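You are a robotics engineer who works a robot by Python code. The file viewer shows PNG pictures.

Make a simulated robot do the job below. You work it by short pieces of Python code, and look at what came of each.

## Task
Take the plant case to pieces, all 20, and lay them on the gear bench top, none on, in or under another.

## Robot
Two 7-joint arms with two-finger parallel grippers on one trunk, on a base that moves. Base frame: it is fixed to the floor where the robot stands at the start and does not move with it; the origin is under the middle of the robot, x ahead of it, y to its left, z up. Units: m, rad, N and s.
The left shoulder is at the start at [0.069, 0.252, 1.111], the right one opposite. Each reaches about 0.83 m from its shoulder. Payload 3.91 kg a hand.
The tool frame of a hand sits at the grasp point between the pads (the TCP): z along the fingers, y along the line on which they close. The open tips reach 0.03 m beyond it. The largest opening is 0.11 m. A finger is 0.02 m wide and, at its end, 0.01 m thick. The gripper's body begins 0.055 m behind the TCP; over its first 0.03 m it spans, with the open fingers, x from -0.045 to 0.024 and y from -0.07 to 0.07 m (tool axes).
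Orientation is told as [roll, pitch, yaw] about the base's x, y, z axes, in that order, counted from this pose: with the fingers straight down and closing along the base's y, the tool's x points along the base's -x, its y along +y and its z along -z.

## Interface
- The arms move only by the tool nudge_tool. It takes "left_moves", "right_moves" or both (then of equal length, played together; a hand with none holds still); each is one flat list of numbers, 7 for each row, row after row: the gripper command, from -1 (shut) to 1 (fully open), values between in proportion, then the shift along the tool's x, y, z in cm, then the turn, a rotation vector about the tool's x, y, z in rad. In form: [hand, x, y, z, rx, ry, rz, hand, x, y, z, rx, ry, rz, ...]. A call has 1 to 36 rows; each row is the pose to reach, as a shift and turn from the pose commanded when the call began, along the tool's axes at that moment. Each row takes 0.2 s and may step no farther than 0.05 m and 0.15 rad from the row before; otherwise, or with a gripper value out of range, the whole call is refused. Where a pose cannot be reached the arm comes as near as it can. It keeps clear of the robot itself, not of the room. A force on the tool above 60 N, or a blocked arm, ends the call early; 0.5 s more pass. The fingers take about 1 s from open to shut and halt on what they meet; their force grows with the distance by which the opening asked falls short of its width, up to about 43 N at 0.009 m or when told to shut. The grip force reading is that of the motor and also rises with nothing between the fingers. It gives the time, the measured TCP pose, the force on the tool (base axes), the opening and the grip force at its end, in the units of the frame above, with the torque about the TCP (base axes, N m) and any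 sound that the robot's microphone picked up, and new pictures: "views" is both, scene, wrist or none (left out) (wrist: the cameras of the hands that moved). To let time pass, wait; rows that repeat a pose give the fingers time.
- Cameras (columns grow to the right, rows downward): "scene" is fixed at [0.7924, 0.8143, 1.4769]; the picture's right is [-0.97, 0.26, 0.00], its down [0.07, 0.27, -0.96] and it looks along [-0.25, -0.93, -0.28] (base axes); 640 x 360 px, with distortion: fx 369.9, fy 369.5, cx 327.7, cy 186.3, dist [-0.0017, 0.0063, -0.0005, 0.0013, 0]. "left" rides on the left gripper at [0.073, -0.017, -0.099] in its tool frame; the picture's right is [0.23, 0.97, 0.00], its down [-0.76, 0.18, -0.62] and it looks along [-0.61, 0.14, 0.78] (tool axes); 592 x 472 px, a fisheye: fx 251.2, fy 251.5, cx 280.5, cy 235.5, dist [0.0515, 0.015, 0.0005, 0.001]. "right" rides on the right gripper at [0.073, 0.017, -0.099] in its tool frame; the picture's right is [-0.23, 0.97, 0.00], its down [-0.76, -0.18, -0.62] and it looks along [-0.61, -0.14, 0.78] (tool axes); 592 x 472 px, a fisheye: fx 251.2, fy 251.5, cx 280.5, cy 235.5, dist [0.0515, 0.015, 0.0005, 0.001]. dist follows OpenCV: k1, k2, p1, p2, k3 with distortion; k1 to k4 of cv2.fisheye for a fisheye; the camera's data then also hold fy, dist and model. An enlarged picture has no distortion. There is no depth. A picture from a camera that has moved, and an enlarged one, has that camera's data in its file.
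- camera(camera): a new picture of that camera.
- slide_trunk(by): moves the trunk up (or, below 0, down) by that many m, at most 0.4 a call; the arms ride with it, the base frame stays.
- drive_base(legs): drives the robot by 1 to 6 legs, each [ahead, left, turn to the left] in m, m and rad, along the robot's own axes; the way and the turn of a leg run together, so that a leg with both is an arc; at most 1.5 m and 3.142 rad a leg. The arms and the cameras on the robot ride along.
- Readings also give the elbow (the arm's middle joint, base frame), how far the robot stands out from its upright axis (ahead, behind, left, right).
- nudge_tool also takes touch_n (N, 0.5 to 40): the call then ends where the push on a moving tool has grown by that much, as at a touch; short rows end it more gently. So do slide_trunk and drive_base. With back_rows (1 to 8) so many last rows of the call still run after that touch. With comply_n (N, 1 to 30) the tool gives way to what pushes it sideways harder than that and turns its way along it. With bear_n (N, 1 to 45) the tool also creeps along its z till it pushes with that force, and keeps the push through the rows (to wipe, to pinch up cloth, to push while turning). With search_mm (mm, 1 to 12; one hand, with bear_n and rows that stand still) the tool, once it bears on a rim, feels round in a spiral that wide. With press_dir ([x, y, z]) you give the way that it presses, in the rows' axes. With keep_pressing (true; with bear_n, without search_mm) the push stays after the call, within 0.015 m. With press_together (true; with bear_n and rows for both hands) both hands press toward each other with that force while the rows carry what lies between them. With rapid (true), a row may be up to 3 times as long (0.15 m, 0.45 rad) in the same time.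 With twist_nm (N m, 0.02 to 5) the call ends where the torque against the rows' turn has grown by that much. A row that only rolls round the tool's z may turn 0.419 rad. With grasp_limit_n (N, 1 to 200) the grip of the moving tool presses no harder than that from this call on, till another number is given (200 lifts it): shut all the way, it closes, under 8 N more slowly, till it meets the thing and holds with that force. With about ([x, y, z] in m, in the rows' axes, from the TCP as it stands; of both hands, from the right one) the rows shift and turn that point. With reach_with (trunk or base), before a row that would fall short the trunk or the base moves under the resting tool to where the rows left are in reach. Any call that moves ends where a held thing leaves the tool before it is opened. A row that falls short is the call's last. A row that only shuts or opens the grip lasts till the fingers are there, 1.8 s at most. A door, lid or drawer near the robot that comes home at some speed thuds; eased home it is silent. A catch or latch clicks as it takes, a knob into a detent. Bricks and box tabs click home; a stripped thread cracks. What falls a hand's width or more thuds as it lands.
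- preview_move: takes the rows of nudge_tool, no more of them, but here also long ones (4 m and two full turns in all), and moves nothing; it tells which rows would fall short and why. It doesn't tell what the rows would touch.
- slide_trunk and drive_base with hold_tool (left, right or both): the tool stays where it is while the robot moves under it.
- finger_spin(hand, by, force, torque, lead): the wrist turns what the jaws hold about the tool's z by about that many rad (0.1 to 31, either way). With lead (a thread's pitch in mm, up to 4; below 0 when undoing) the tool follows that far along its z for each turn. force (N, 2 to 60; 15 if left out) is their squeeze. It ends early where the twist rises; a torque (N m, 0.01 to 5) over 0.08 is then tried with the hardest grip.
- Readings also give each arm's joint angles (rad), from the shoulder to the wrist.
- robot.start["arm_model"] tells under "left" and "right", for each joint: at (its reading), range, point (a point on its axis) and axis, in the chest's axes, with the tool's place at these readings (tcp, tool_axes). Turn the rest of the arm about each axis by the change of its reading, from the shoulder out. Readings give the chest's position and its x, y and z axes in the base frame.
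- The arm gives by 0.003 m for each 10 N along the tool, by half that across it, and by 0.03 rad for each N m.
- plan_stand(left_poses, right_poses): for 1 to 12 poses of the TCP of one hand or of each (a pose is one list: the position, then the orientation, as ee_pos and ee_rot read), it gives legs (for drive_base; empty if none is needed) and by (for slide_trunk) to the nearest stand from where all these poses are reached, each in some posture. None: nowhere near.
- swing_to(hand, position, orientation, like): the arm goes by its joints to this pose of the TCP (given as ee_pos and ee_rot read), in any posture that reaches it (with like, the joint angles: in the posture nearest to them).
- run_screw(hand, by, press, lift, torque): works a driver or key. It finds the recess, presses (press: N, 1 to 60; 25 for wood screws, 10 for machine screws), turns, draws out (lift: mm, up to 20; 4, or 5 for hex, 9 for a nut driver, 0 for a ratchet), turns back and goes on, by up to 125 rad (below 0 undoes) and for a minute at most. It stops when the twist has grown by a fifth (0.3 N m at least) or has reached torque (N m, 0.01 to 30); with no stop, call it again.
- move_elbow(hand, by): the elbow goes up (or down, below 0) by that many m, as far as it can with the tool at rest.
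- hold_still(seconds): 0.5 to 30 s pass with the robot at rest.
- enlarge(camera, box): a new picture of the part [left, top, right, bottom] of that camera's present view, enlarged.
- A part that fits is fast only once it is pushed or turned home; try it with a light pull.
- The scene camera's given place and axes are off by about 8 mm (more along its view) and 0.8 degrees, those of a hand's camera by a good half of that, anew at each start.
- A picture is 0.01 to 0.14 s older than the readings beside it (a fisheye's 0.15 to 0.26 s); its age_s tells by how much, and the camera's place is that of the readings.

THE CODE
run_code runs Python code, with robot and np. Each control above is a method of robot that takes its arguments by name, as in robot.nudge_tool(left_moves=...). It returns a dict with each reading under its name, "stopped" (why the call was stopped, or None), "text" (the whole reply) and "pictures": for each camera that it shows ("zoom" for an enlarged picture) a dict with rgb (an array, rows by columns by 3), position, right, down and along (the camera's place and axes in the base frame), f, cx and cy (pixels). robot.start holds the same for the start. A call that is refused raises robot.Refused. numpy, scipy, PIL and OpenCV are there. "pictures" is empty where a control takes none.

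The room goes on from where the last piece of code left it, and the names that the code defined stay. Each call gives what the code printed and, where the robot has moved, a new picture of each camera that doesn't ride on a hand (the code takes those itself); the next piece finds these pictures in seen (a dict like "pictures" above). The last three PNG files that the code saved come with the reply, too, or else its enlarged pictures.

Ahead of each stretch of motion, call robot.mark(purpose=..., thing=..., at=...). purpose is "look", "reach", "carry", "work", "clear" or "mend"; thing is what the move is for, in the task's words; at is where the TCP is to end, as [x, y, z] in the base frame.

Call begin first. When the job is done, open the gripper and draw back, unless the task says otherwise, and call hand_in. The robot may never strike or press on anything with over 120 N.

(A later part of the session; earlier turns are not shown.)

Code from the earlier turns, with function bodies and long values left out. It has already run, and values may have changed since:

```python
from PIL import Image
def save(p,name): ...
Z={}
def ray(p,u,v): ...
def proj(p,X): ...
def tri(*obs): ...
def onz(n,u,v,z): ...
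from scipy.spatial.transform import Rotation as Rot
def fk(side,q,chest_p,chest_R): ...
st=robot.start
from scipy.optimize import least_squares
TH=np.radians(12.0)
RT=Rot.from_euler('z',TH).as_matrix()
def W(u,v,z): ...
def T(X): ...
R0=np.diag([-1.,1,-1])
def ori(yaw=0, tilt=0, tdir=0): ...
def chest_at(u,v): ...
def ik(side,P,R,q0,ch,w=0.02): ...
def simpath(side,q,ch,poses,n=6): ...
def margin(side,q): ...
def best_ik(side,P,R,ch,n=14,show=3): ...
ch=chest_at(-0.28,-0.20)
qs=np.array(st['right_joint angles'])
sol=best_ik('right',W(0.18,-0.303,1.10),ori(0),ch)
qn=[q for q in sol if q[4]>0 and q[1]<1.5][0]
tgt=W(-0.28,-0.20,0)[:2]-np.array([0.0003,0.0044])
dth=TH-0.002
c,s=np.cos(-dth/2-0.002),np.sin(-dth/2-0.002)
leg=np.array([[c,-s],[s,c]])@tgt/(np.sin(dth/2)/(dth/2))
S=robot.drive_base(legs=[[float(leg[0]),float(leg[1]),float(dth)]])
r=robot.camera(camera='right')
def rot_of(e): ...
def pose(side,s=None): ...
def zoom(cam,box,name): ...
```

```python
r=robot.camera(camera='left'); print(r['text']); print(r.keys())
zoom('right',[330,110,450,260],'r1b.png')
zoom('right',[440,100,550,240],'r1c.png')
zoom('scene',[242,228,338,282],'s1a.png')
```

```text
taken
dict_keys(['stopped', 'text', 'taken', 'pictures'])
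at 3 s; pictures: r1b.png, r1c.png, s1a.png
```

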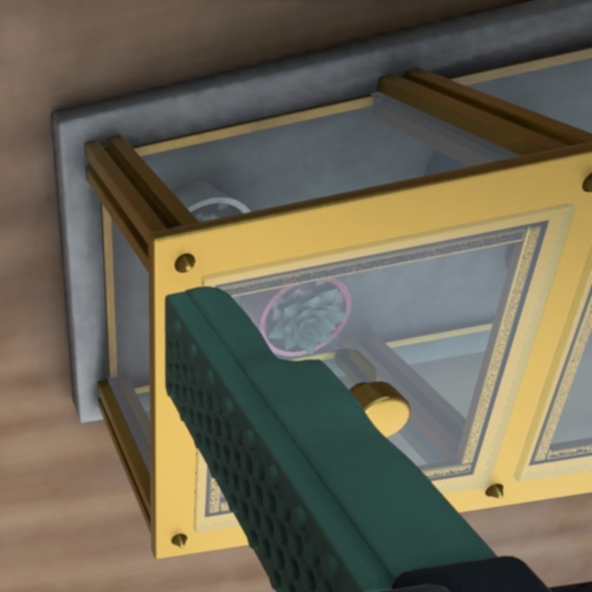

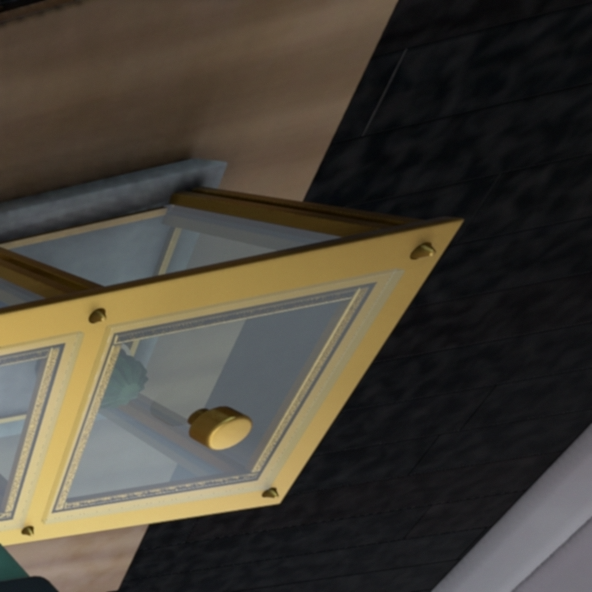

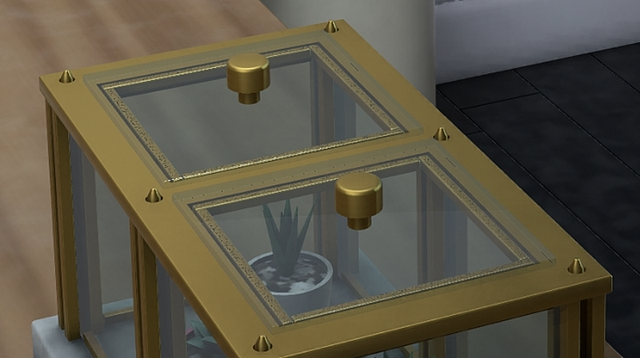

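```python
from PIL import ImageDraw
def overlay(name,pts,out,lines=(),scale=1):
    p=Z[name];im=Image.fromarray(p['rgb']).convert('RGB')
    if scale!=1: im=im.resize((im.width*scale,im.height*scale),Image.BICUBIC)
    d=ImageDraw.Draw(im)
    for X in pts:
        u,v=(proj(p,X)+0.5)*scale-0.5;d.ellipse([u-2,v-2,u+2,v+2],outline=(255,0,0))
    for a,b in lines:
        q=[tuple((proj(p,np.array(a)+(np.array(b)-np.array(a))*t)+0.5)*scale-0.5) for t in np.linspace(0,1,12)]
        d.line(q,fill=(255,0,255),width=1)
    im.save(out)
def fingerpts(P,R,w):
    return [P+R@np.array([x,s*w/2,z]) for s in (-1,1) for x in (-0.01,0.01) for z in (0.03,0.0)]
for cam,box,n in [('left',[120,140,440,310],'lf.png'),('right',[130,140,450,310],'rf.png')]:
    p=zoom(cam,box,n);overlay(n,fingerpts(*p['tool'],0.11),n,scale=2)
```

```text
at 3 s; pictures: lf.png, rf.png
```

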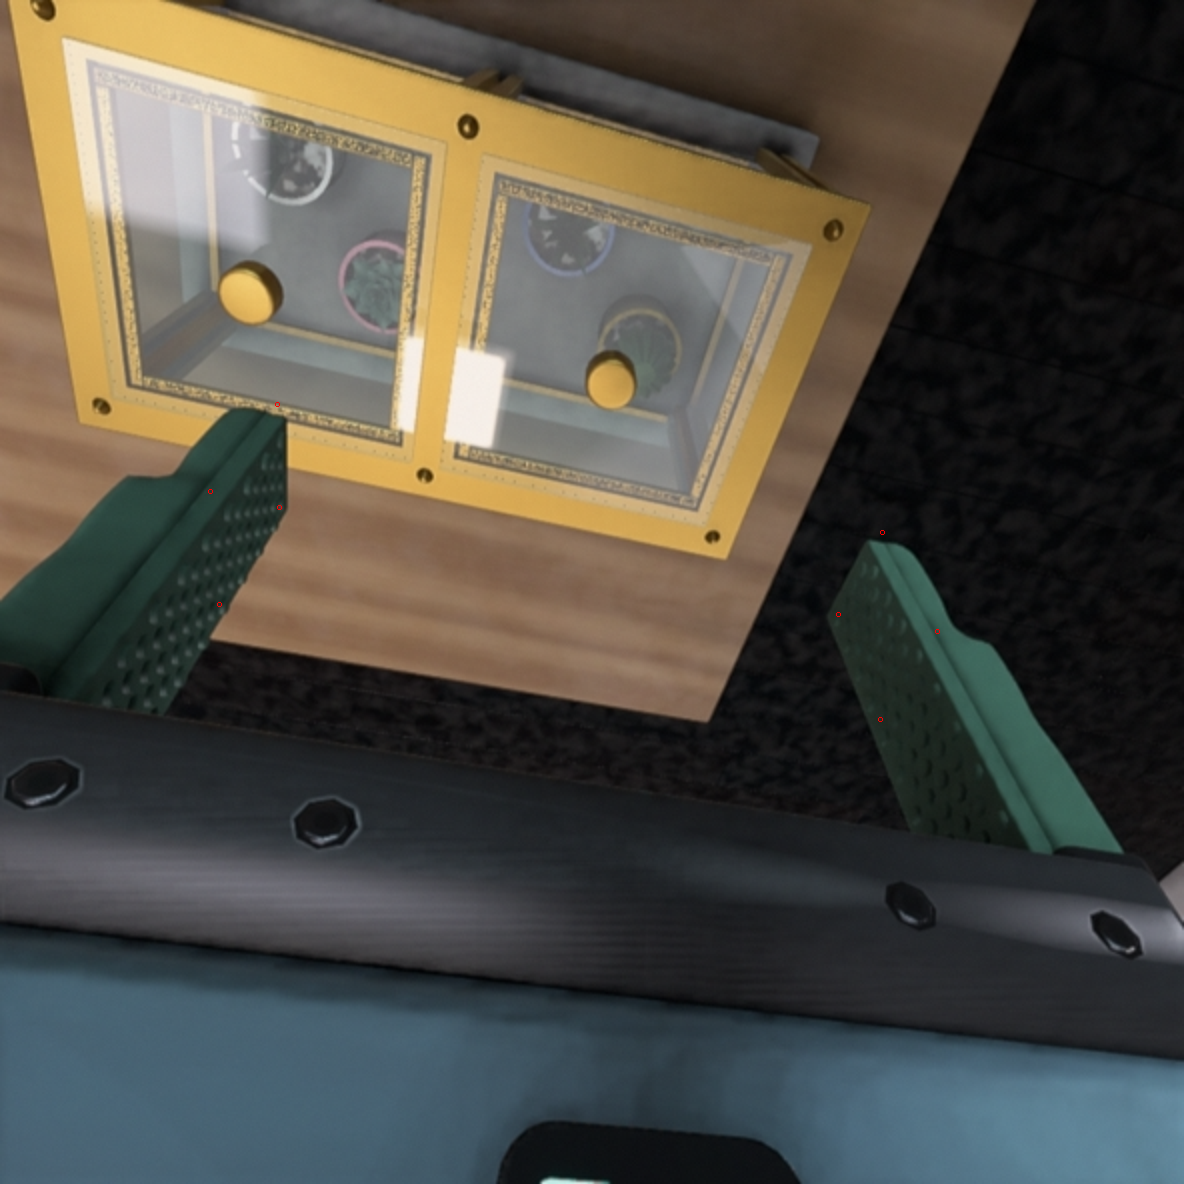

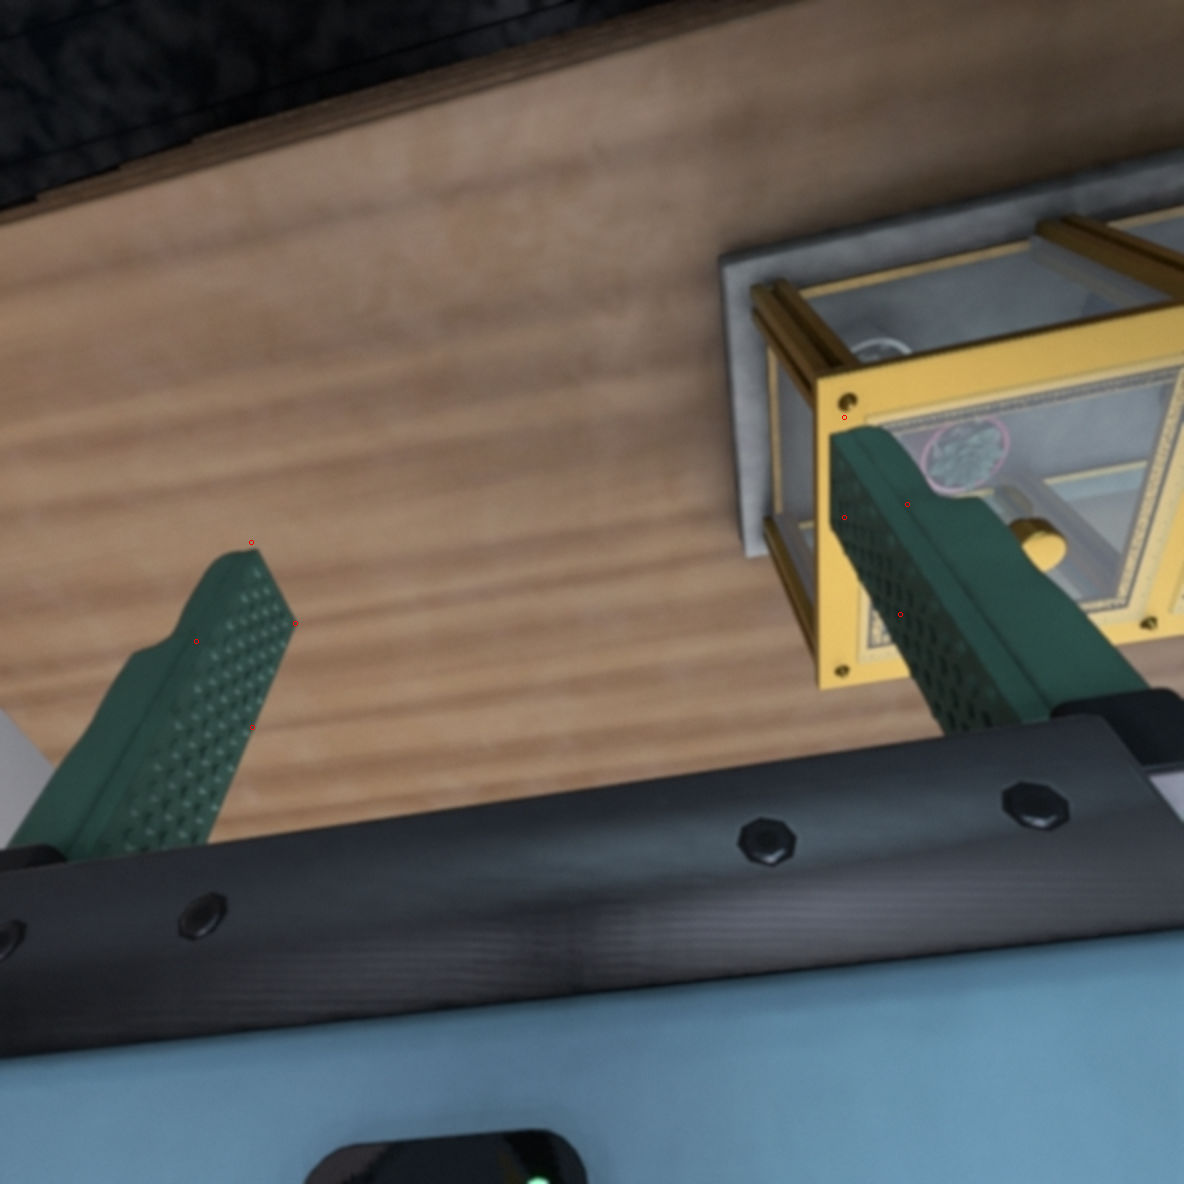

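```python
def camR(p): return np.array([p['right'],p['down'],p['along']]).T
def orth(M):
    U,_,Vt=np.linalg.svd(M);return U@Vt
MOUNT={'left':(np.array([0.073,-0.017,-0.099]),orth(np.array([[0.2272,0.9738,0],[-0.7615,0.1777,-0.6235],[-0.6070,0.1416,0.7819]]).T)),
       'right':(np.array([0.073,0.017,-0.099]),orth(np.array([[-0.2272,0.9738,0],[-0.7615,-0.1777,-0.6235],[-0.6070,-0.1416,0.7819]]).T))}
for n in ['a.png','b.png','c.png','z1.png']: Z[n]['cam']='scene'
for n in ['la.png','lb.png']: Z[n]['cam']='left'
for n in ['ra.png','rb.png']: Z[n]['cam']='right'
Z['l1']['cam']='left';Z['r1']['cam']='right'
OBS=[]
def add(n,grp,**kw):
    for k,uv in kw.items(): OBS.append((n,grp,k,np.array(uv,float)))
add('l1a.png','L1',fNR=(92,66),fFR=(164,500),pNR=(130,115),pNM=(524,226),pFR=(184,486),pFM=(484,550),kR=(319,384))
add('l1b.png','L1',fNL=(529,192),fFL=(377,565),pNM=(105,109),pNL=(489,218),pFM=(59,477),pFL=(362,542),kL=(255,381),bNL=(473,121))
add('r1b.png','R1',fNR=(154,238),fFR=(156,558),pNR=(184,262),pFR=(179,540),pFM=(493,490),bNR=(58,121),bFR=(79,421))
add('r1c.png','R1',fNL=(465,220),fFL=(281,503),pNM=(96,316),pNL=(419,252),pFL=(268,493),pFM=(27,530),kL=(231,431),bNL=(226,163))
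add('s1a.png','S',fFR=(39,77),fNR=(343,19),fNL=(612,277),pFR=(66,80),pNR=(332,30),pNM=(441,138),pFM=(153,198),pNL=(576,269),pFL=(262,347),kR=(248,61),kL=(358,182))
add('b.png','S',fFL=(190,97),fNL=(443,35),bNL=(461,239),bFL=(187,322),bFR=(43,68),gNL=(461,272),gFL=(190,357))
add('c.png','S',tNL=(575,291),tNR=(317,36),tFR=(60,78))
add('la.png','L0',fNR=(102,288),fNL=(497,299),fFL=(514,442),pNL=(483,313),pFL=(500,437),pNR=(122,301),pNM=(303,306),bNL=(531,217),bNR=(205,214),bFL=(540,367),kL=(404,393))
add('lb.png','L0',tNL=(502,364))
add('ra.png','R0',tNL=(556,3),bNR=(67,327))
add('r1a.png','R1',tNL=(493,13))
add('l1','L1',tNL=(400,58),tFL=(318,263))
add('r1','R1',tNR=(64,158))
FOBS=[('lf.png',-1,1,0.11,(285,416)),('lf.png',-1,-1,0.11,(286,510)),('lf.png',1,1,0.11,(869,541)),('lf.png',1,-1,0.11,(828,616)),
      ('rf.png',-1,1,0.11,(258,548)),('rf.png',-1,-1,0.11,(297,622)),('rf.png',1,1,0.11,(830,436)),('rf.png',1,-1,0.11,(830,525))]
FOBS=[(n,a,b,w,(np.array(uv)+0.5)/2-0.5) for n,a,b,w,uv in FOBS]
G0=dict(cu=0.182,cv=-0.235,cy=0.0,fu=0.079,fv=0.146,fz=0.982,pu=0.067,pv=0.135,bu=0.088,bv=0.154,bz=0.846,tz=0.821,kz=1.007,kLu=0,kLv=0.0675,kRu=0,kRv=-0.0675,tu=0,tv=0,ty=0,td=0.525,tl=0.985,tipz=0.03,tipx=0.01,tipy=0)
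def gpt(g,k):
    su={'N':-1,'F':1}.get(k[1],0); sv={'L':1,'R':-1,'M':0}[k[-1]]
    if k[0]=='t':
        a=np.array([(su>0)*g['td'],-(sv<0)*g['tl']]);c,s=np.cos(g['ty']),np.sin(g['ty'])
        return W(g['tu']+c*a[0]-s*a[1],g['tv']+s*a[0]+c*a[1],g['tz'])
    a={'f':(su*g['fu'],sv*g['fv'],g['fz']),'p':(su*g['pu'],sv*g['pv'],g['fz']+0.001),'b':(su*g['bu'],sv*g['bv'],g['bz']),'g':(su*g['bu'],sv*g['bv'],g['tz']),'k':(g.get(k+'u'),g.get(k+'v'),g['kz'])}[k[0]]
    c,s=np.cos(g['cy']),np.sin(g['cy'])
    return W(g['cu']+c*a[0]-s*a[1],g['cv']+s*a[0]+c*a[1],a[2])
def corr(p,c,n=None):
    q=dict(p);R=orth(camR(p));pos=p['position']+R@c[:3];R=R@Rot.from_rotvec(c[3:]).as_matrix()
    if n is not None: pos=pos+n[:3];R=Rot.from_rotvec(n[3:]).as_matrix()@R
    q['position']=pos;q['right'],q['down'],q['along']=R.T;return q
def toolof(p):
    t,M=MOUNT[p['cam']];R=orth(camR(p))@M.T;return p['position']-R@t,R
def bundle():
    gk=list(G0);grps=sorted({o[1] for o in OBS}-{'S'});cams=['left','right','scene']
    def unpack(x):
        g=dict(zip(gk,x));i=len(gk);C={c:x[i+6*j:i+6*j+6] for j,c in enumerate(cams)};i+=18
        N={c:x[i+6*j:i+6*j+6] for j,c in enumerate(grps)};return g,C,N
    def f(x):
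        g,C,N=unpack(x);r=[];cache={}
        for n,grp,k,uv in OBS:
            if n not in cache: cache[n]=corr(Z[n],C[Z[n]['cam']],N.get(grp))
            r+=list((proj(cache[n],gpt(g,k))-uv)/1.2)
        for n,sy,sx,w,uv in FOBS:
            P,R=toolof(Z[n]);r+=list((proj(corr(Z[n],C[Z[n]['cam']]),P+R@np.array([sx*g['tipx'],sy*(w/2+g['tipy']),g['tipz']]))-uv)/1.5)
        for c in cams:
            k=1 if c=='scene' else 0.55
            r+=list(C[c][:3]/(0.006*k))+list(C[c][3:]/(0.010*k))
        for c in grps:
            k=2 if c.endswith('0') else 1
            r+=list(N[c][:3]/(0.0008*k))+list(N[c][3:]/(0.002*k))
        r+=[(g['tipz']-0.03)/0.001,(g['tipx']-0.01)/0.001,g['tipy']/0.001]
        return np.array(r)
    x0=np.r_[list(G0.values()),np.zeros(18+6*len(grps))]
    s=least_squares(f,x0,loss='soft_l1',x_scale=0.005)
    g,C,N=unpack(s.x);sd=np.sqrt(np.diag(np.linalg.pinv(s.jac.T@s.jac)))
    print({k:(round(v,4),round(e,4)) for (k,v),e in zip(g.items(),sd)})
    for c in C: print(c,C[c].round(4))
    for c in N: print(c,N[c].round(4))
    rr=s.fun[:2*len(OBS)].reshape(-1,2)*1.2
    print('rms',np.sqrt((rr**2).mean()),[(o[0],o[2],r.round(1).tolist()) for o,r in zip(OBS,rr) if np.abs(r).max()>3],(s.fun[2*len(OBS):2*len(OBS)+2*len(FOBS)]*1.5).round(1))
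    return g,C,N
G,CC,NN=bundle()
```

```text
Traceback (most recent call last):
  File "code16", line 7, in <module>
    for n in ['a.png','b.png','c.png','z1.png']: Z[n]['cam']='scene'
                                                 ~^^^
KeyError: 'z1.png'
at 3 s; pictures: none, as the robot has not moved
```

```python
for n in ['la.png','lb.png']: Z[n]['cam']='left'
for n in ['ra.png','rb.png']: Z[n]['cam']='right'
Z['l1']['cam']='left';Z['r1']['cam']='right'
OBS=[]
def add(n,grp,**kw):
    for k,uv in kw.items(): OBS.append((n,grp,k,np.array(uv,float)))
add('l1a.png','L1',fNR=(92,66),fFR=(164,500),pNR=(130,115),pNM=(524,226),pFR=(184,486),pFM=(484,550),kR=(319,384))
add('l1b.png','L1',fNL=(529,192),fFL=(377,565),pNM=(105,109),pNL=(489,218),pFM=(59,477),pFL=(362,542),kL=(255,381),bNL=(473,121))
add('r1b.png','R1',fNR=(154,238),fFR=(156,558),pNR=(184,262),pFR=(179,540),pFM=(493,490),bNR=(58,121),bFR=(79,421))
add('r1c.png','R1',fNL=(465,220),fFL=(281,503),pNM=(96,316),pNL=(419,252),pFL=(268,493),pFM=(27,530),kL=(231,431),bNL=(226,163))
add('s1a.png','S',fFR=(39,77),fNR=(343,19),fNL=(612,277),pFR=(66,80),pNR=(332,30),pNM=(441,138),pFM=(153,198),pNL=(576,269),pFL=(262,347),kR=(248,61),kL=(358,182))
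add('b.png','S',fFL=(190,97),fNL=(443,35),bNL=(461,239),bFL=(187,322),bFR=(43,68),gNL=(461,272),gFL=(190,357))
add('c.png','S',tNL=(575,291),tNR=(317,36),tFR=(60,78))
add('la.png','L0',fNR=(102,288),fNL=(497,299),fFL=(514,442),pNL=(483,313),pFL=(500,437),pNR=(122,301),pNM=(303,306),bNL=(531,217),bNR=(205,214),bFL=(540,367),kL=(404,393))
add('lb.png','L0',tNL=(502,364))
add('ra.png','R0',tNL=(556,3),bNR=(67,327))
add('r1a.png','R1',tNL=(493,13))
add('l1','L1',tNL=(400,58),tFL=(318,263))
add('r1','R1',tNR=(64,158))
FOBS=[('lf.png',-1,1,0.11,(285,416)),('lf.png',-1,-1,0.11,(286,510)),('lf.png',1,1,0.11,(869,541)),('lf.png',1,-1,0.11,(828,616)),
      ('rf.png',-1,1,0.11,(258,548)),('rf.png',-1,-1,0.11,(297,622)),('rf.png',1,1,0.11,(830,436)),('rf.png',1,-1,0.11,(830,525))]
FOBS=[(n,a,b,w,(np.array(uv)+0.5)/2-0.5) for n,a,b,w,uv in FOBS]
G0=dict(cu=0.182,cv=-0.235,cy=0.0,fu=0.079,fv=0.146,fz=0.982,pu=0.067,pv=0.135,bu=0.088,bv=0.154,bz=0.846,tz=0.821,kz=1.007,kLu=0,kLv=0.0675,kRu=0,kRv=-0.0675,tu=0,tv=0,ty=0,td=0.525,tl=0.985,tipz=0.03,tipx=0.01,tipy=0)
def gpt(g,k):
    su={'N':-1,'F':1}.get(k[1],0); sv={'L':1,'R':-1,'M':0}[k[-1]]
    if k[0]=='t':
        a=np.array([(su>0)*g['td'],-1.0*(sv<0)*g['tl']]);c,s=np.cos(g['ty']),np.sin(g['ty'])
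        return W(g['tu']+c*a[0]-s*a[1],g['tv']+s*a[0]+c*a[1],g['tz'])
    a={'f':(su*g['fu'],sv*g['fv'],g['fz']),'p':(su*g['pu'],sv*g['pv'],g['fz']+0.001),'b':(su*g['bu'],sv*g['bv'],g['bz']),'g':(su*g['bu'],sv*g['bv'],g['tz']),'k':(g.get(k+'u'),g.get(k+'v'),g['kz'])}[k[0]]
    c,s=np.cos(g['cy']),np.sin(g['cy'])
    return W(g['cu']+c*a[0]-s*a[1],g['cv']+s*a[0]+c*a[1],a[2])
def corr(p,c,n=None):
    q=dict(p);R=orth(camR(p));pos=p['position']+R@c[:3];R=R@Rot.from_rotvec(c[3:]).as_matrix()
    if n is not None: pos=pos+n[:3];R=Rot.from_rotvec(n[3:]).as_matrix()@R
    q['position']=pos;q['right'],q['down'],q['along']=R.T;return q
def toolof(p):
    t,M=MOUNT[p['cam']];R=orth(camR(p))@M.T;return p['position']-R@t,R
def bundle():
    gk=list(G0);grps=sorted({o[1] for o in OBS}-{'S'});cams=['left','right','scene']
    def unpack(x):
        g=dict(zip(gk,x));i=len(gk);C={c:x[i+6*j:i+6*j+6] for j,c in enumerate(cams)};i+=18
        N={c:x[i+6*j:i+6*j+6] for j,c in enumerate(grps)};return g,C,N
    def f(x):
        g,C,N=unpack(x);r=[];cache={}
        for n,grp,k,uv in OBS:
            if n not in cache: cache[n]=corr(Z[n],C[Z[n]['cam']],N.get(grp))
            r+=list((proj(cache[n],gpt(g,k))-uv)/1.2)
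        for n,sy,sx,w,uv in FOBS:
            P,R=toolof(Z[n]);r+=list((proj(corr(Z[n],C[Z[n]['cam']]),P+R@np.array([sx*g['tipx'],sy*(w/2+g['tipy']),g['tipz']]))-uv)/1.5)
        for c in cams:
            k=1 if c=='scene' else 0.55
            r+=list(C[c][:3]/(0.006*k))+list(C[c][3:]/(0.010*k))
        for c in grps:
            k=2 if c.endswith('0') else 1
            r+=list(N[c][:3]/(0.0008*k))+list(N[c][3:]/(0.002*k))
        r+=[(g['tipz']-0.03)/0.001,(g['tipx']-0.01)/0.001,g['tipy']/0.001]
        return np.array(r)
    x0=np.r_[list(G0.values()),np.zeros(18+6*len(grps))]
    s=least_squares(f,x0,loss='soft_l1',x_scale=0.005,max_nfev=40)
    g,C,N=unpack(s.x);sd=np.sqrt(np.diag(np.linalg.pinv(s.jac.T@s.jac)))
    print({k:(round(float(v),4),round(float(e),4)) for (k,v),e in zip(g.items(),sd)})
    for c in C: print(c,C[c].round(4))
    for c in N: print(c,N[c].round(4))
    rr=s.fun[:2*len(OBS)].reshape(-1,2)*1.2
    print('rms',np.sqrt((rr**2).mean()),[(o[0],o[2],r.round(1).tolist()) for o,r in zip(OBS,rr) if np.abs(r).max()>3],(s.fun[2*len(OBS):2*len(OBS)+2*len(FOBS)]*1.5).round(1))
    return g,C,N
G,CC,NN=bundle()
```

```text
{'cu': (0.1842, 0.0017), 'cv': (-0.2333, 0.0008), 'cy': (-0.0083, 0.003), 'fu': (0.0785, 0.0003), 'fv': (0.1464, 0.0005), 'fz': (0.9746, 0.0025), 'pu': (0.0679, 0.0003), 'pv': (0.1357, 0.0005), 'bu': (0.0876, 0.0004), 'bv': (0.1552, 0.0006), 'bz': (0.8387, 0.0029), 'tz': (0.8146, 0.003), 'kz': (0.999, 0.0025), 'kLu': (-0.0006, 0.0004), 'kLv': (0.0679, 0.0005), 'kRu': (-0.0003, 0.0004), 'kRv': (-0.0675, 0.0006), 'tu': (0.0001, 0.0019), 'tv': (0.0058, 0.0017), 'ty': (0.0049, 0.0037), 'td': (0.5169, 0.0034), 'tl': (0.9597, 0.0055), 'tipz': (0.03, 0.001), 'tipx': (0.0094, 0.0003), 'tipy': (-0.0005, 0.0008)}
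left [ 0.0019 -0.0004 -0.0016  0.0059  0.0039  0.0007]
right [ 0.0008 -0.0026 -0.0036  0.003   0.0047 -0.0074]
scene [-0.0098  0.0055 -0.0015 -0.0066  0.0088 -0.0032]
L0 [ 0.0007  0.0007 -0.0005  0.0025 -0.0016  0.0018]
L1 [-0.0013 -0.0002  0.0003 -0.0003  0.0017 -0.0004]
R0 [ 0.0001 -0.0003  0.0003 -0.0002 -0.0006 -0.0015]
R1 [ 0.0005  0.0001 -0.0002  0.0003  0.0001  0.0007]
rms 1.0850787867830385 [('r1c.png', 'fNL', [-3.4, -0.4]), ('r1c.png', 'fFL', [-3.3, -0.1]), ('c.png', 'tNL', [-0.6, -3.9]), ('la.png', 'bNL', [-1.6, 6.3])] [ 0.2  0.6  0.1  0.2 -0.6 -0.4  0.1 -0.1 -0.4  0.4 -0.1  0.6  0.3 -1.2
  0.3 -0.4]
at 3 s; pictures: none, as the robot has not moved
```

```python
def cz(n):
    p=Z[n] if isinstance(n,str) else n
    return corr(p,CC[p['cam']])
p=zoom('scene',[230,110,370,215],'h.png');Z['hc']=cz('h.png')
pts=[];lines=[]
for side in ['left']:
    P,R=pose(side)
    for x in (-0.045,0.024):
        lines.append((P+R@np.array([x,0.07,-0.055]),P+R@np.array([x,0.07,-0.085])))
    pts.append(P+R@MOUNT[side][0]);pts.append(P);pts.append(P+R@np.array([0,0,-0.19]))
overlay('hc',pts,'h.png',lines,scale=2)
zoom('right',[480,200,592,400],'h2.png')
```

```text
at 3 s; pictures: h.png, h2.png
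```

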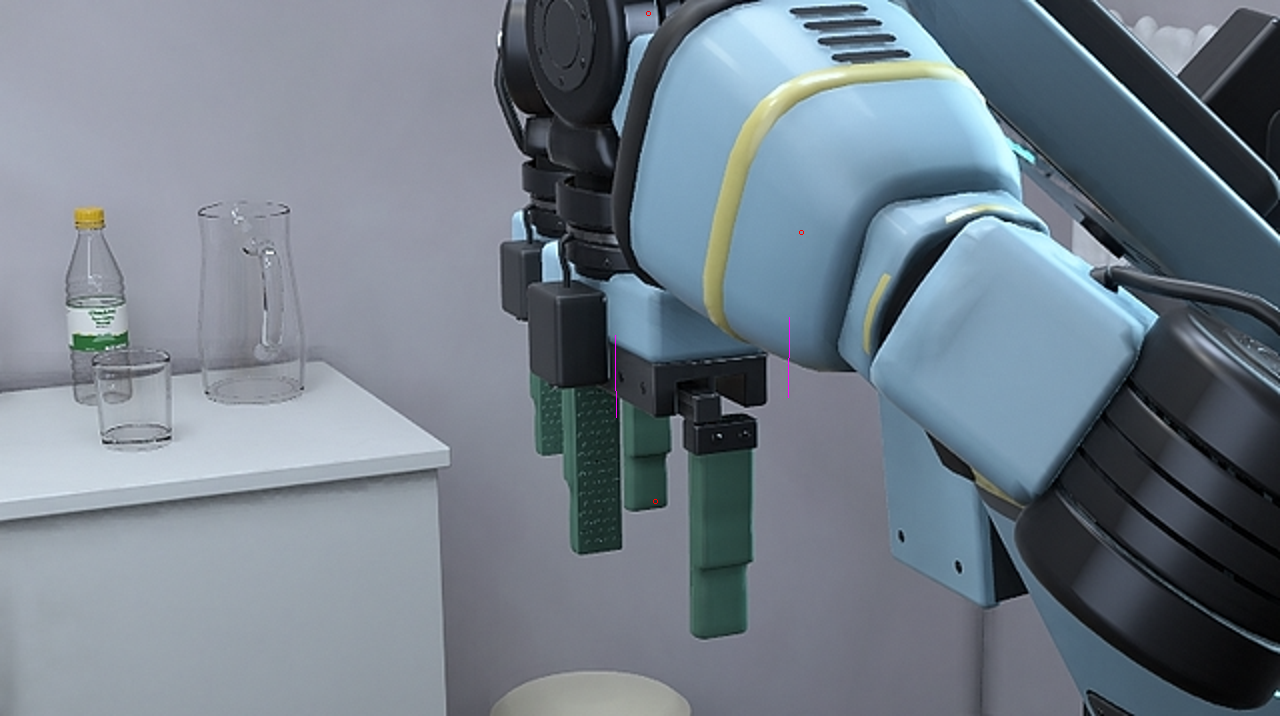

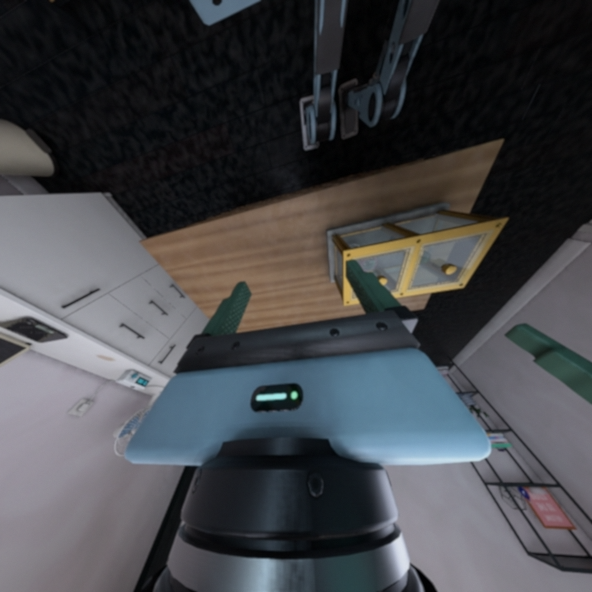

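```python
print('plate',T(tri((cz('h.png'),479,283.5),(cz('h2.png'),219,3))[0]))
GR={'left':0.11,'right':0.11}
CMD={s:pose(s) for s in GR}
def blendpath(P0,Rr,w0,wps,vmax=0.042,wmax=0.135,acc=0.016):
    # wps: dicts P,R,w(opening),r(corner radius),v(max step on the leg to it)
    pts=[np.array(P0)];Rs=[Rr];ws=[w0];rs=[0];vs=[vmax]
    for w in wps:
        pts.append(np.array(w.get('P',pts[-1]),float));Rs.append(w.get('R',Rs[-1]));ws.append(w.get('w',ws[-1]));rs.append(w.get('r',0.03));vs.append(w.get('v',vmax))
    n=len(pts);k=vmax/wmax
    L=[max(np.linalg.norm(pts[i+1]-pts[i]),k*Rot.from_matrix(Rs[i+1]@Rs[i].T).magnitude(),1e-5) for i in range(n-1)]
    def lerp(a,b,t): return (a[0]+(b[0]-a[0])*t,a[1]*Rot.from_rotvec((a[1].inv()*b[1]).as_rotvec()*t),a[2]+(b[2]-a[2])*t)
    N=[(pts[i],Rot.from_matrix(Rs[i]),ws[i]) for i in range(n)]
    rr=[0]+[min(rs[i],L[i-1]*0.5,L[i]*0.5) for i in range(1,n-1)]+[0]
    D=[N[0]];V=[vs[1]]
    for i in range(n-1):
        t0,t1=rr[i]/L[i],1-rr[i+1]/L[i];m=max(2,int(L[i]*(t1-t0)/0.002)+1)
        for t in np.linspace(t0,t1,m)[1:]: D.append(lerp(N[i],N[i+1],t));V.append(vs[i+1])
        if rr[i+1]>0:
            a=lerp(N[i],N[i+1],t1);b=lerp(N[i+1],N[i+2],rr[i+1]/L[i+1])
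            for t in np.linspace(0,1,max(4,int(rr[i+1]/0.001)))[1:]:
                D.append(lerp(lerp(a,N[i+1],t),lerp(N[i+1],b,t),t));V.append(vs[i+1] if t<0.5 else vs[i+2])
    dl=np.array([np.linalg.norm(D[i+1][0]-D[i][0]) for i in range(len(D)-1)])
    da=np.array([(D[i][1].inv()*D[i+1][1]).magnitude() for i in range(len(D)-1)])
    ds=np.maximum(np.maximum(dl,k*da),1e-7)
    v=np.minimum(np.r_[vmax,np.array(V[1:])*ds/np.maximum(dl,1e-9)],vmax);v[0]=v[-1]=0.004
    for i in range(1,len(v)): v[i]=min(v[i],np.sqrt(v[i-1]**2+2*acc*ds[i-1]))
    for i in range(len(v)-2,-1,-1): v[i]=min(v[i],np.sqrt(v[i+1]**2+2*acc*ds[i]))
    t=np.r_[0,np.cumsum(ds/((v[1:]+v[:-1])/2))];nr=int(np.ceil(t[-1]));out=[]
    for tt in np.linspace(0,t[-1],nr+1)[1:]:
        i=min(np.searchsorted(t,tt,side='right')-1,len(t)-2);p=lerp(D[i],D[i+1],(tt-t[i])/(t[i+1]-t[i]));out.append((p[0],p[1].as_matrix(),p[2]))
    return out
def rows_of(base,path):
    P0,Rr=base;rows=[]
    for P,R,w in path:
        rows+=[float(np.clip(w/0.055-1,-1,1))]+(Rr.T@(P-P0)*100).tolist()+Rot.from_matrix(Rr.T@R).as_rotvec().tolist()
    return rows
def brief(side):
    P,R=pose(side);e=Rot.from_matrix(R@CMD[side][1].T).as_rotvec()
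    print(f"{side} t={S['clock']} stop={S['stopped']} uvz={T(P)} d_cmd(mm)={(RT.T@(P-CMD[side][0])*1000).round(1)} dR={(RT.T@e).round(3)} F={(RT.T@np.array(S[side+'_ft_force'])).round(1)} M={(RT.T@np.array(S[side+'_ft_torque'])).round(2)} w={S[side+'_width']} g={S[side+'_grasp_force']} q={np.round(S[side+'_joint angles'],2)} elb={T(S[side+'_elbow']).round(2)} chz={S['chest position'][2]}")
    known=('clock','left_','right_','trunk travel','robot x','stands out','chest ')
    for l in S['text'].split('\n'):
        if not l.startswith(known): print('  >',l)
def run(side,path,**kw):
    global S
    while path:
        part,path=path[:36],path[36:]
        S=robot.nudge_tool(**{side+'_moves':rows_of(CMD[side],part)},**kw)
        CMD[side]=(part[-1][0],part[-1][1]);GR[side]=part[-1][2]
        brief(side)
        if S['stopped']:
            CMD[side]=pose(side);return False
    return True
def go(side,*wps,hold=0,pv={},**kw):
    path=blendpath(*CMD[side],GR[side],wps,**pv);path+=[path[-1]]*hold
    return run(side,path,**kw)
def prev(side,*wps):
    path=blendpath(*CMD[side],GR[side],wps);print(len(path),'rows')
    path=path[::int(np.ceil(len(path)/35))]+[path[-1]]
    print(robot.preview_move(**{side+'_moves':rows_of(CMD[side],path)})['text'])
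def grip(side,w,**kw): return run(side,[(*CMD[side],w)],**kw)
KL=gpt(G,'kL');print(T(KL),T(gpt(G,'kR')))
CY=np.degrees(G['cy'])
prev('left',dict(P=KL+[0,0,0.06],R=ori(CY),w=0.045),dict(P=KL+[0,0,0.014]),dict(P=KL+[0,0,0.06]),dict(P=W(0.385,-0.09,1.05)),dict(P=W(0.385,-0.09,0.86)))
```

```text
plate [-0.1508 -0.4827  1.0396]
[ 0.1842 -0.1654  0.999 ] [ 0.1833 -0.3008  0.999 ]
17 rows
every row is in reach
at 3 s; pictures: scene
```

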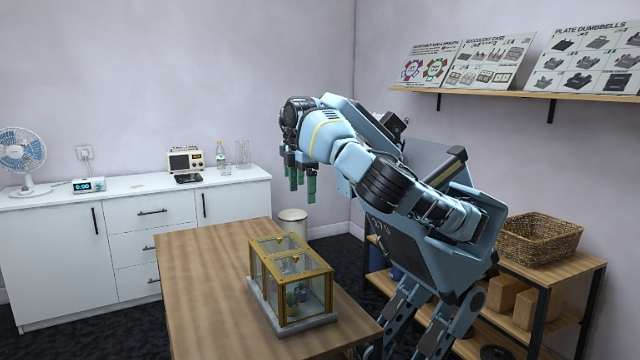

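```python
robot.mark(purpose='reach',thing='left lid of the plant case',at=(KL+[0,0,0.014]).tolist())
go('left',dict(P=KL+[0,0,0.09],R=ori(CY),w=0.05),dict(P=KL+[0,0,0.04],w=0.045))
p=zoom('left',[150,90,400,300],'l2.png');Z['t']=cz('l2.png')
keys=['fNR','fFR','fNL','fFL','pNR','pNM','pNL','pFR','pFM','pFL','kL','kR']
overlay('t',[gpt(G,k) for k in keys]+fingerpts(*toolof(p),S['left_width'])[::2],'o1.png')
p=zoom('scene',[250,200,350,285],'s2.png');Z['t']=cz('s2.png')
overlay('t',[gpt(G,k) for k in keys]+fingerpts(*pose('left'),S['left_width'])[::2],'o2.png',scale=2)
p=zoom('right',[440,130,560,260],'r2.png');Z['t']=cz('r2.png')
overlay('t',[gpt(G,k) for k in keys]+fingerpts(*pose('left'),S['left_width'])[::2],'o3.png')
```

```text
left t=4.6 stop=None uvz=[ 0.1824 -0.1626  1.0383] d_cmd(mm)=[-1.9  2.8 -0.7] dR=[ 0.002  0.003 -0.   ] F=[ 0.2 -0.   0.1] M=[ 0.01  0.03 -0.01] w=0.0447 g=0.0 q=[ 2.34  0.34 -1.54  1.72 -1.31  1.66 -1.75] elb=[0.1  0.13 1.19] chz=1.1213
  > left joints allow a turn about the tool's z of: [1.222, -5.061]
at 5 s; pictures: scene, o2.png, r2.png, o3.png
```

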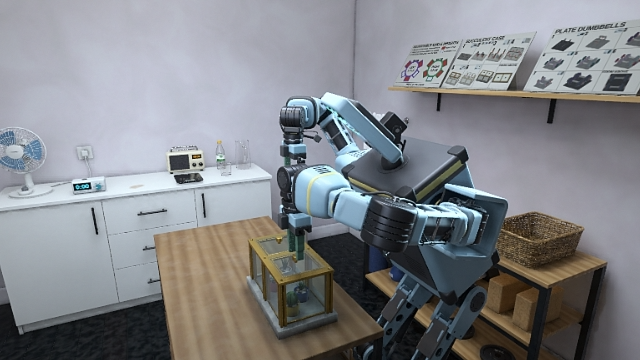

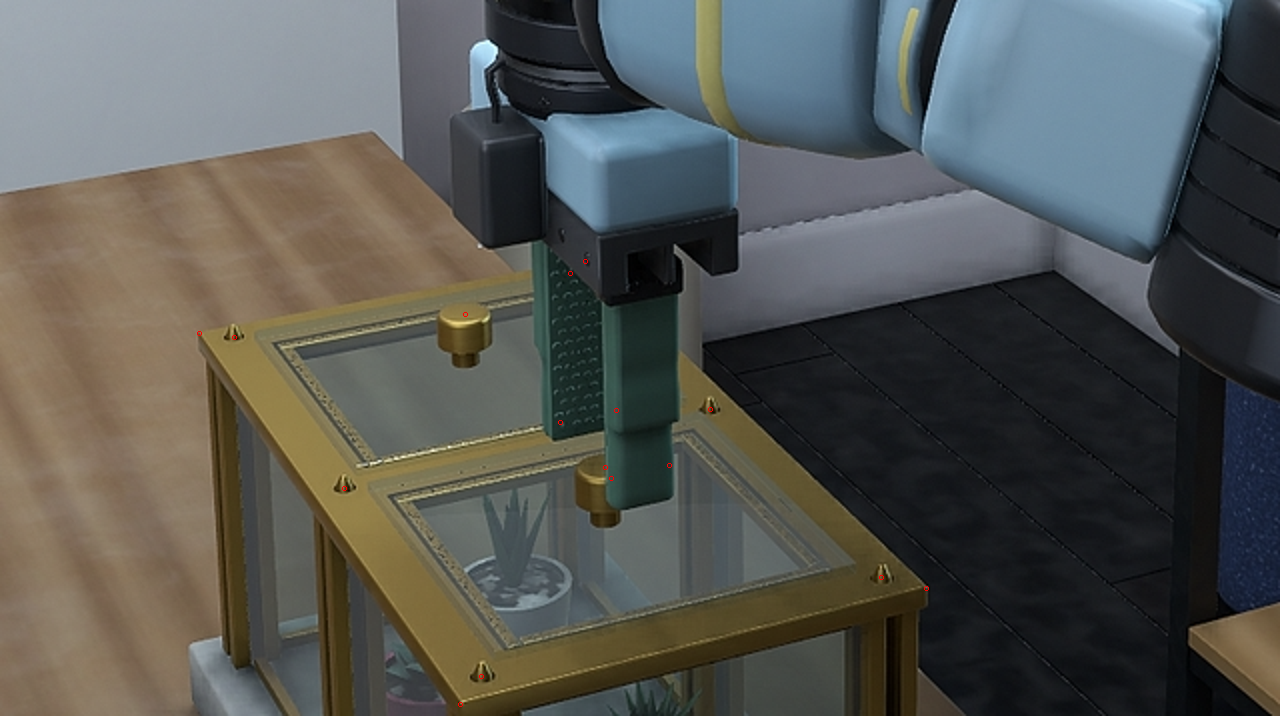

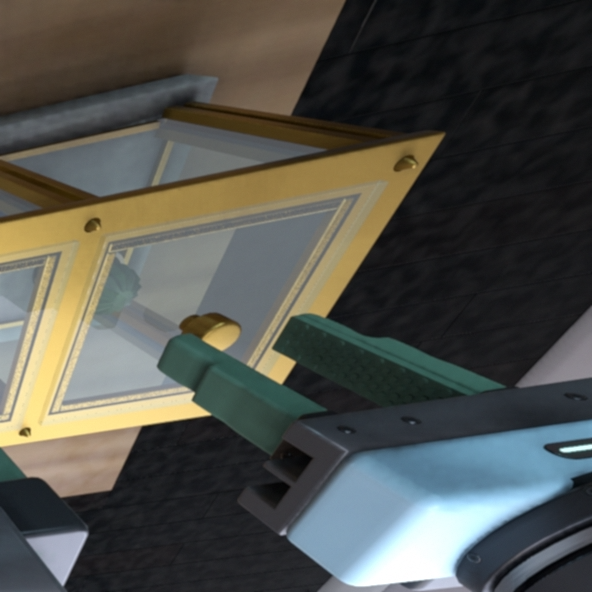

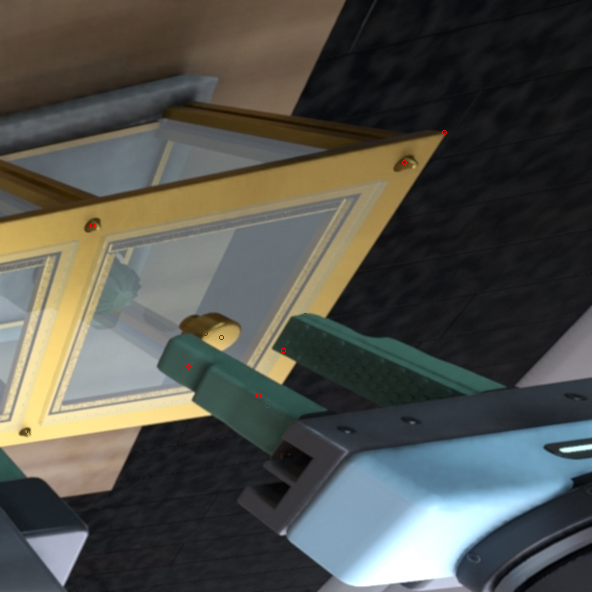

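View /workdir/runs/start0/o1.png

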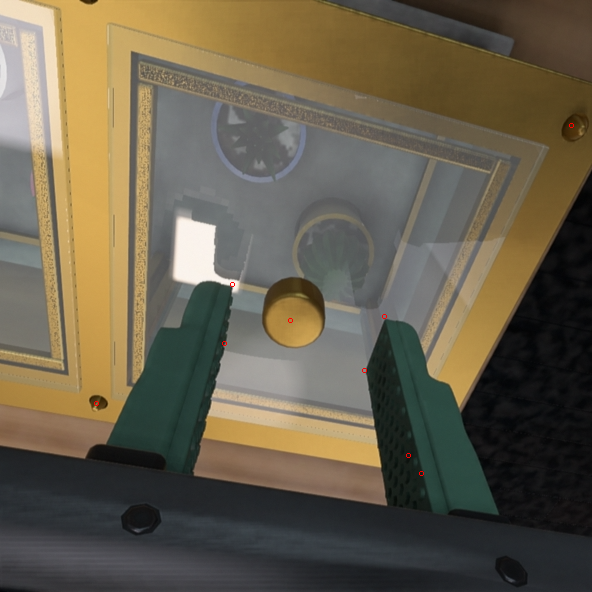

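```python
p=zoom('left',[0,60,260,300],'l2a.png');Z['t']=cz('l2a.png');overlay('t',[gpt(G,k) for k in keys],'o1.png')
p=zoom('left',[280,60,540,300],'l2b.png');Z['t']=cz('l2b.png');overlay('t',[gpt(G,k) for k in keys],'o2.png')
p=zoom('scene',[280,235,320,270],'s2b.png')
print(T(toolof(Z['l2.png'])[0]),T(pose('left')[0]),T(toolof(Z['l1a.png'])[0]),T(Z['l1a.png']['tool'][0]))
def fkS(side): return fk(side,S[side+'_joint angles'],np.array(S['chest position']),np.array(S['chest axes']).T)
print(T(fkS('left')[0]))
Image.open('o1.png').save('o1.png');Image.open('o2.png').save('o2.png');Image.open('s2b.png').save('s2b.png')
```

```text
[ 0.1829 -0.1619  1.0359] [ 0.1824 -0.1626  1.0383] [ 0.1536 -0.1834  1.196 ] [ 0.1536 -0.1851  1.1978]
[ 0.1823 -0.1615  1.0391]
at 5 s; pictures: o1.png, o2.png, s2b.png
```

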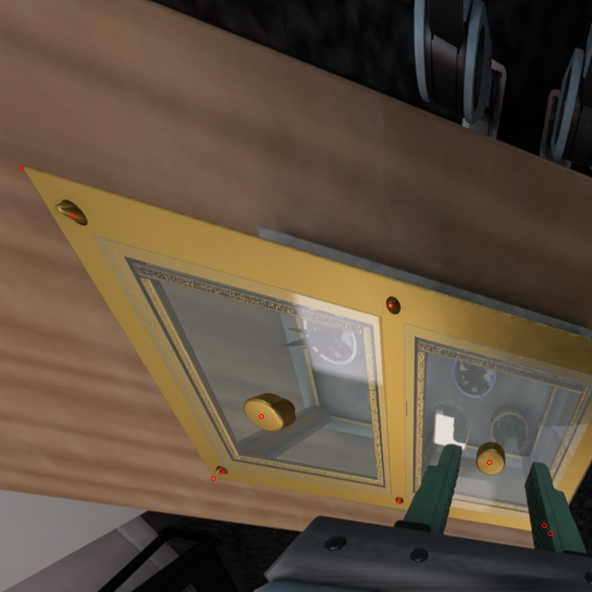

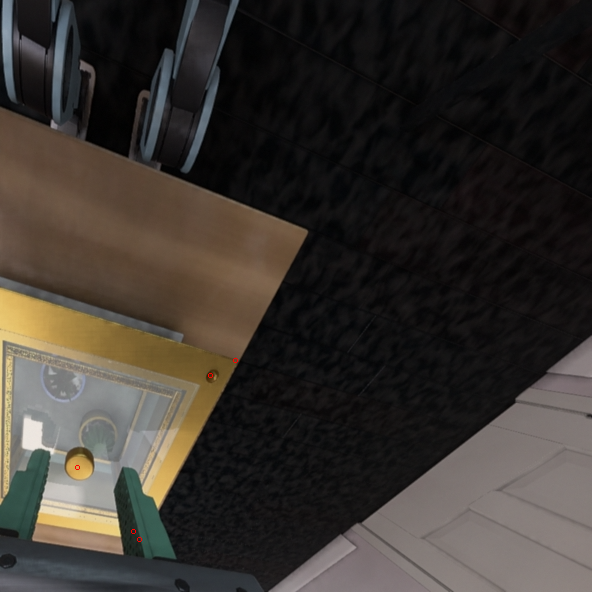

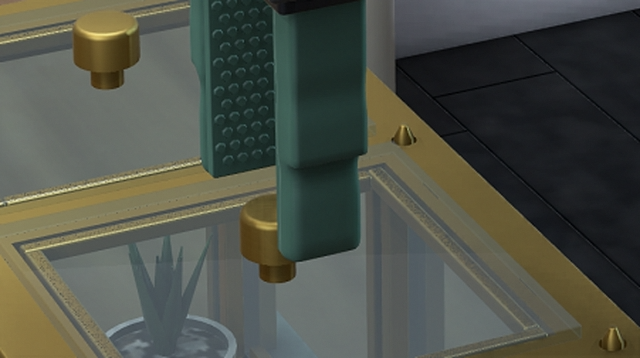

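```python
add('l2.png','L2',kL=(294,320),pNL=(576,127),pFM=(98,403),bNL=(514,39))
add('l2a.png','L2',fNR=(22,166),pNR=(74,215),pNM=(393,305),pFM=(399,500),pFR=(222,470),kR=(264,413),bNR=(258,229))
add('l2b.png','L2',fNL=(238,360),pNL=(212,376),tNL=(308,231))
FOBS+=[('l2.png',1,1,0.0447,np.array([385,320.])),('l2.png',1,-1,0.0447,np.array([366,371.]))]
XOBS=[('s2b.png','S','l2.png','L2',-1,-1,0.0447,(216,177)),('r2.png','R1','l2.png','L2',1,-1,0.0447,(273,348)),('r2.png','R1','l2.png','L2',1,1,0.0447,(292,316))]
def bundle(sig=0.0007):
    gk=list(G0);grps=sorted({o[1] for o in OBS}-{'S'});cams=['left','right','scene']
    def unpack(x):
        g=dict(zip(gk,x));i=len(gk);C={c:x[i+6*j:i+6*j+6] for j,c in enumerate(cams)};i+=18
        N={c:x[i+6*j:i+6*j+6] for j,c in enumerate(grps)};return g,C,N
    def f(x):
        g,C,N=unpack(x);r=[];cache={}
        for n,grp,k,uv in OBS:
            if n not in cache: cache[n]=corr(Z[n],C[Z[n]['cam']],N.get(grp))
            r+=list((proj(cache[n],gpt(g,k))-uv)/1.2)
        for n,sy,sx,w,uv in FOBS:
            P,R=toolof(Z[n]);r+=list((proj(corr(Z[n],C[Z[n]['cam']]),P+R@np.array([sx*g['tipx'],sy*(w/2+g['tipy']),g['tipz']]))-uv)/1.5)
        for n,grp,tn,tg,sy,sx,w,uv in XOBS:
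            P,R=toolof(corr(Z[tn],np.zeros(6),N[tg]))
            r+=list((proj(corr(Z[n],C[Z[n]['cam']],N.get(grp)),P+R@np.array([sx*g['tipx'],sy*(w/2+g['tipy']),g['tipz']]))-uv)/1.5)
        for c in cams:
            k=1 if c=='scene' else 0.55
            r+=list(C[c][:3]/(0.006*k))+list(C[c][3:]/(0.010*k))
        for c in grps:
            k=2 if c.endswith('0') else 1
            r+=list(N[c][:3]/(sig*k))+list(N[c][3:]/(0.002*k))
        r+=[(g['tipz']-0.03)/0.001,(g['tipx']-0.01)/0.001,g['tipy']/0.001]
        return np.array(r)
    x0=np.r_[[G[k] for k in gk],CC['left'],CC['right'],CC['scene'],np.zeros(6*len(grps))]
    s=least_squares(f,x0,loss='soft_l1',x_scale=0.005,max_nfev=30)
    g,C,N=unpack(s.x);sd=np.sqrt(np.diag(np.linalg.pinv(s.jac.T@s.jac)))
    print({k:(round(float(v),4),round(float(e),4)) for (k,v),e in zip(g.items(),sd)})
    for c in C: print(c,C[c].round(4))
    for c in N: print(c,N[c].round(4))
    rr=s.fun[:2*len(OBS)].reshape(-1,2)*1.2
    print('rms',np.sqrt((rr**2).mean()),[(o[0],o[2],r.round(1).tolist()) for o,r in zip(OBS,rr) if np.abs(r).max()>3],(s.fun[2*len(OBS):2*len(OBS)+2*len(FOBS)+2*len(XOBS)]*1.5).round(1))
    return g,C,N
G,CC,NN=bundle()
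print(T(gpt(G,'kL')),T(toolof(corr(Z['l2.png'],np.zeros(6),NN['L2']))[0]))
```

```text
{'cu': (0.182, 0.0007), 'cv': (-0.2332, 0.0006), 'cy': (-0.0077, 0.0026), 'fu': (0.0784, 0.0003), 'fv': (0.1462, 0.0004), 'fz': (0.978, 0.0012), 'pu': (0.0677, 0.0002), 'pv': (0.1355, 0.0004), 'bu': (0.0874, 0.0003), 'bv': (0.1548, 0.0005), 'bz': (0.8422, 0.0015), 'tz': (0.8179, 0.0018), 'kz': (1.0022, 0.0013), 'kLu': (-0.0007, 0.0004), 'kLv': (0.0678, 0.0004), 'kRu': (-0.0005, 0.0004), 'kRv': (-0.0673, 0.0005), 'tu': (-0.0014, 0.0011), 'tv': (0.0057, 0.0013), 'ty': (0.0049, 0.0033), 'td': (0.5159, 0.0032), 'tl': (0.9586, 0.0049), 'tipz': (0.0302, 0.001), 'tipx': (0.0095, 0.0002), 'tipy': (0.0007, 0.0003)}
left [ 0.0016 -0.0001 -0.005   0.0062  0.005  -0.0005]
right [ 0.0008 -0.0024 -0.0068  0.0023  0.0048 -0.0076]
scene [-0.0077  0.0021  0.0001 -0.0068  0.0085 -0.0035]
L0 [ 0.0006  0.0005 -0.0005  0.0026 -0.0019  0.0011]
L1 [-0.0016  0.0002  0.0002  0.0002  0.0017 -0.0011]
L2 [ 0.0001 -0.0003 -0.     -0.0007  0.      0.0008]
R0 [ 0.0001 -0.0003  0.0003 -0.0005 -0.0007 -0.0023]
R1 [ 0.0003  0.0001 -0.0001  0.0004  0.0001  0.0009]
rms 1.049188309137913 [('r1c.png', 'fFL', [-3.3, -0.1]), ('c.png', 'tNL', [-0.9, -3.3]), ('la.png', 'bNL', [-1.7, 6.3])] [ 1.   0.9  0.7  0.1 -0.6  0.2  0.2  0.1 -0.4  0.5 -0.2  0.4  0.3 -0.9
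  0.3 -0.5 -0.6 -0.8 -0.2 -1.5 -1.2 -0.8 -0.1  0.1  0.8 -0.1]
[ 0.1818 -0.1654  1.0022] [ 0.1829 -0.1622  1.0359]
at 5 s; pictures: none, as the robot has not moved
```

```python
LOG=[]
def campose(side):
    p=robot.camera(camera=side)['pictures'][side];p['cam']=side;return toolof(p)
def sync(side,k=1.0):
    P,R=campose(side);Pc,Rc=CMD[side]
    e=Rot.from_matrix(R@Rc.T).as_rotvec()
    print('  sync cam-cmd mm',(RT.T@(P-Pc)*1000).round(1),'rot',(RT.T@e).round(4),' read-cam',(RT.T@(pose(side)[0]-P)*1000).round(1))
    CMD[side]=(Pc+k*(P-Pc),Rot.from_rotvec(e*k).as_matrix()@Rc)
sync('left')
CY=np.degrees(G['cy']);KL=gpt(G,'kL')
go('left',dict(P=KL+[0,0,0.014],R=ori(CY),w=0.04,v=0.02))
sync('left',0.0)
grip('left',0.0,grasp_limit_n=15)
robot.mark(purpose='carry',thing='left lid of the plant case',at=W(0.385,-0.09,0.858).tolist())
go('left',dict(P=KL+[0,0,0.055],v=0.02))
p=zoom('scene',[250,200,350,285],'s3.png')
```

```text
sync cam-cmd mm [-1.4  3.5 -3.1] rot [ 0.0028  0.0029 -0.0007]  read-cam [-0.5 -0.7  2.4]
left t=5.7 stop=None uvz=[ 0.1811 -0.167   1.0179] d_cmd(mm)=[-0.7 -1.6  1.7] dR=[-0.001 -0.007  0.   ] F=[ 0.1 -0.4  0.8] M=[ 0.02 -0.    0.03] w=0.0396 g=0.0 q=[ 2.33  0.34 -1.59  1.75 -1.33  1.6  -1.74] elb=[0.1  0.13 1.19] chz=1.1208
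  > left joints allow a turn about the tool's z of: [1.222, -5.061]
  sync cam-cmd mm [-0.4 -0.6  0.7] rot [ 0.0001 -0.0053 -0.0016]  read-cam [-0.3 -1.1  1. ]
left t=7.7 stop=None uvz=[ 0.1809 -0.167   1.0182] d_cmd(mm)=[-0.9 -1.6  2. ] dR=[-0.001 -0.007 -0.002] F=[-0.3 -0.3  0. ] M=[ 0.01 -0.02 -0.02] w=0.0192 g=12.5 q=[ 2.33  0.34 -1.58  1.75 -1.33  1.6  -1.74] elb=[0.1  0.13 1.19] chz=1.1208
  > left joints allow a turn about the tool's z of: [1.222, -5.061]
left t=8.7 stop=None uvz=[ 0.1794 -0.1682  1.0596] d_cmd(mm)=[-2.5 -2.8  2.4] dR=[-0.001 -0.006 -0.002] F=[-0.2  0.6 -0.6] M=[-0.01  0.    0.  ] w=0.0191 g=11.6 q=[ 2.39  0.33 -1.53  1.7  -1.27  1.66 -1.76] elb=[0.1  0.13 1.21] chz=1.1208
  > left joints allow a turn about the tool's z of: [1.222, -5.061]
at 9 s; pictures: scene, s3.png
```

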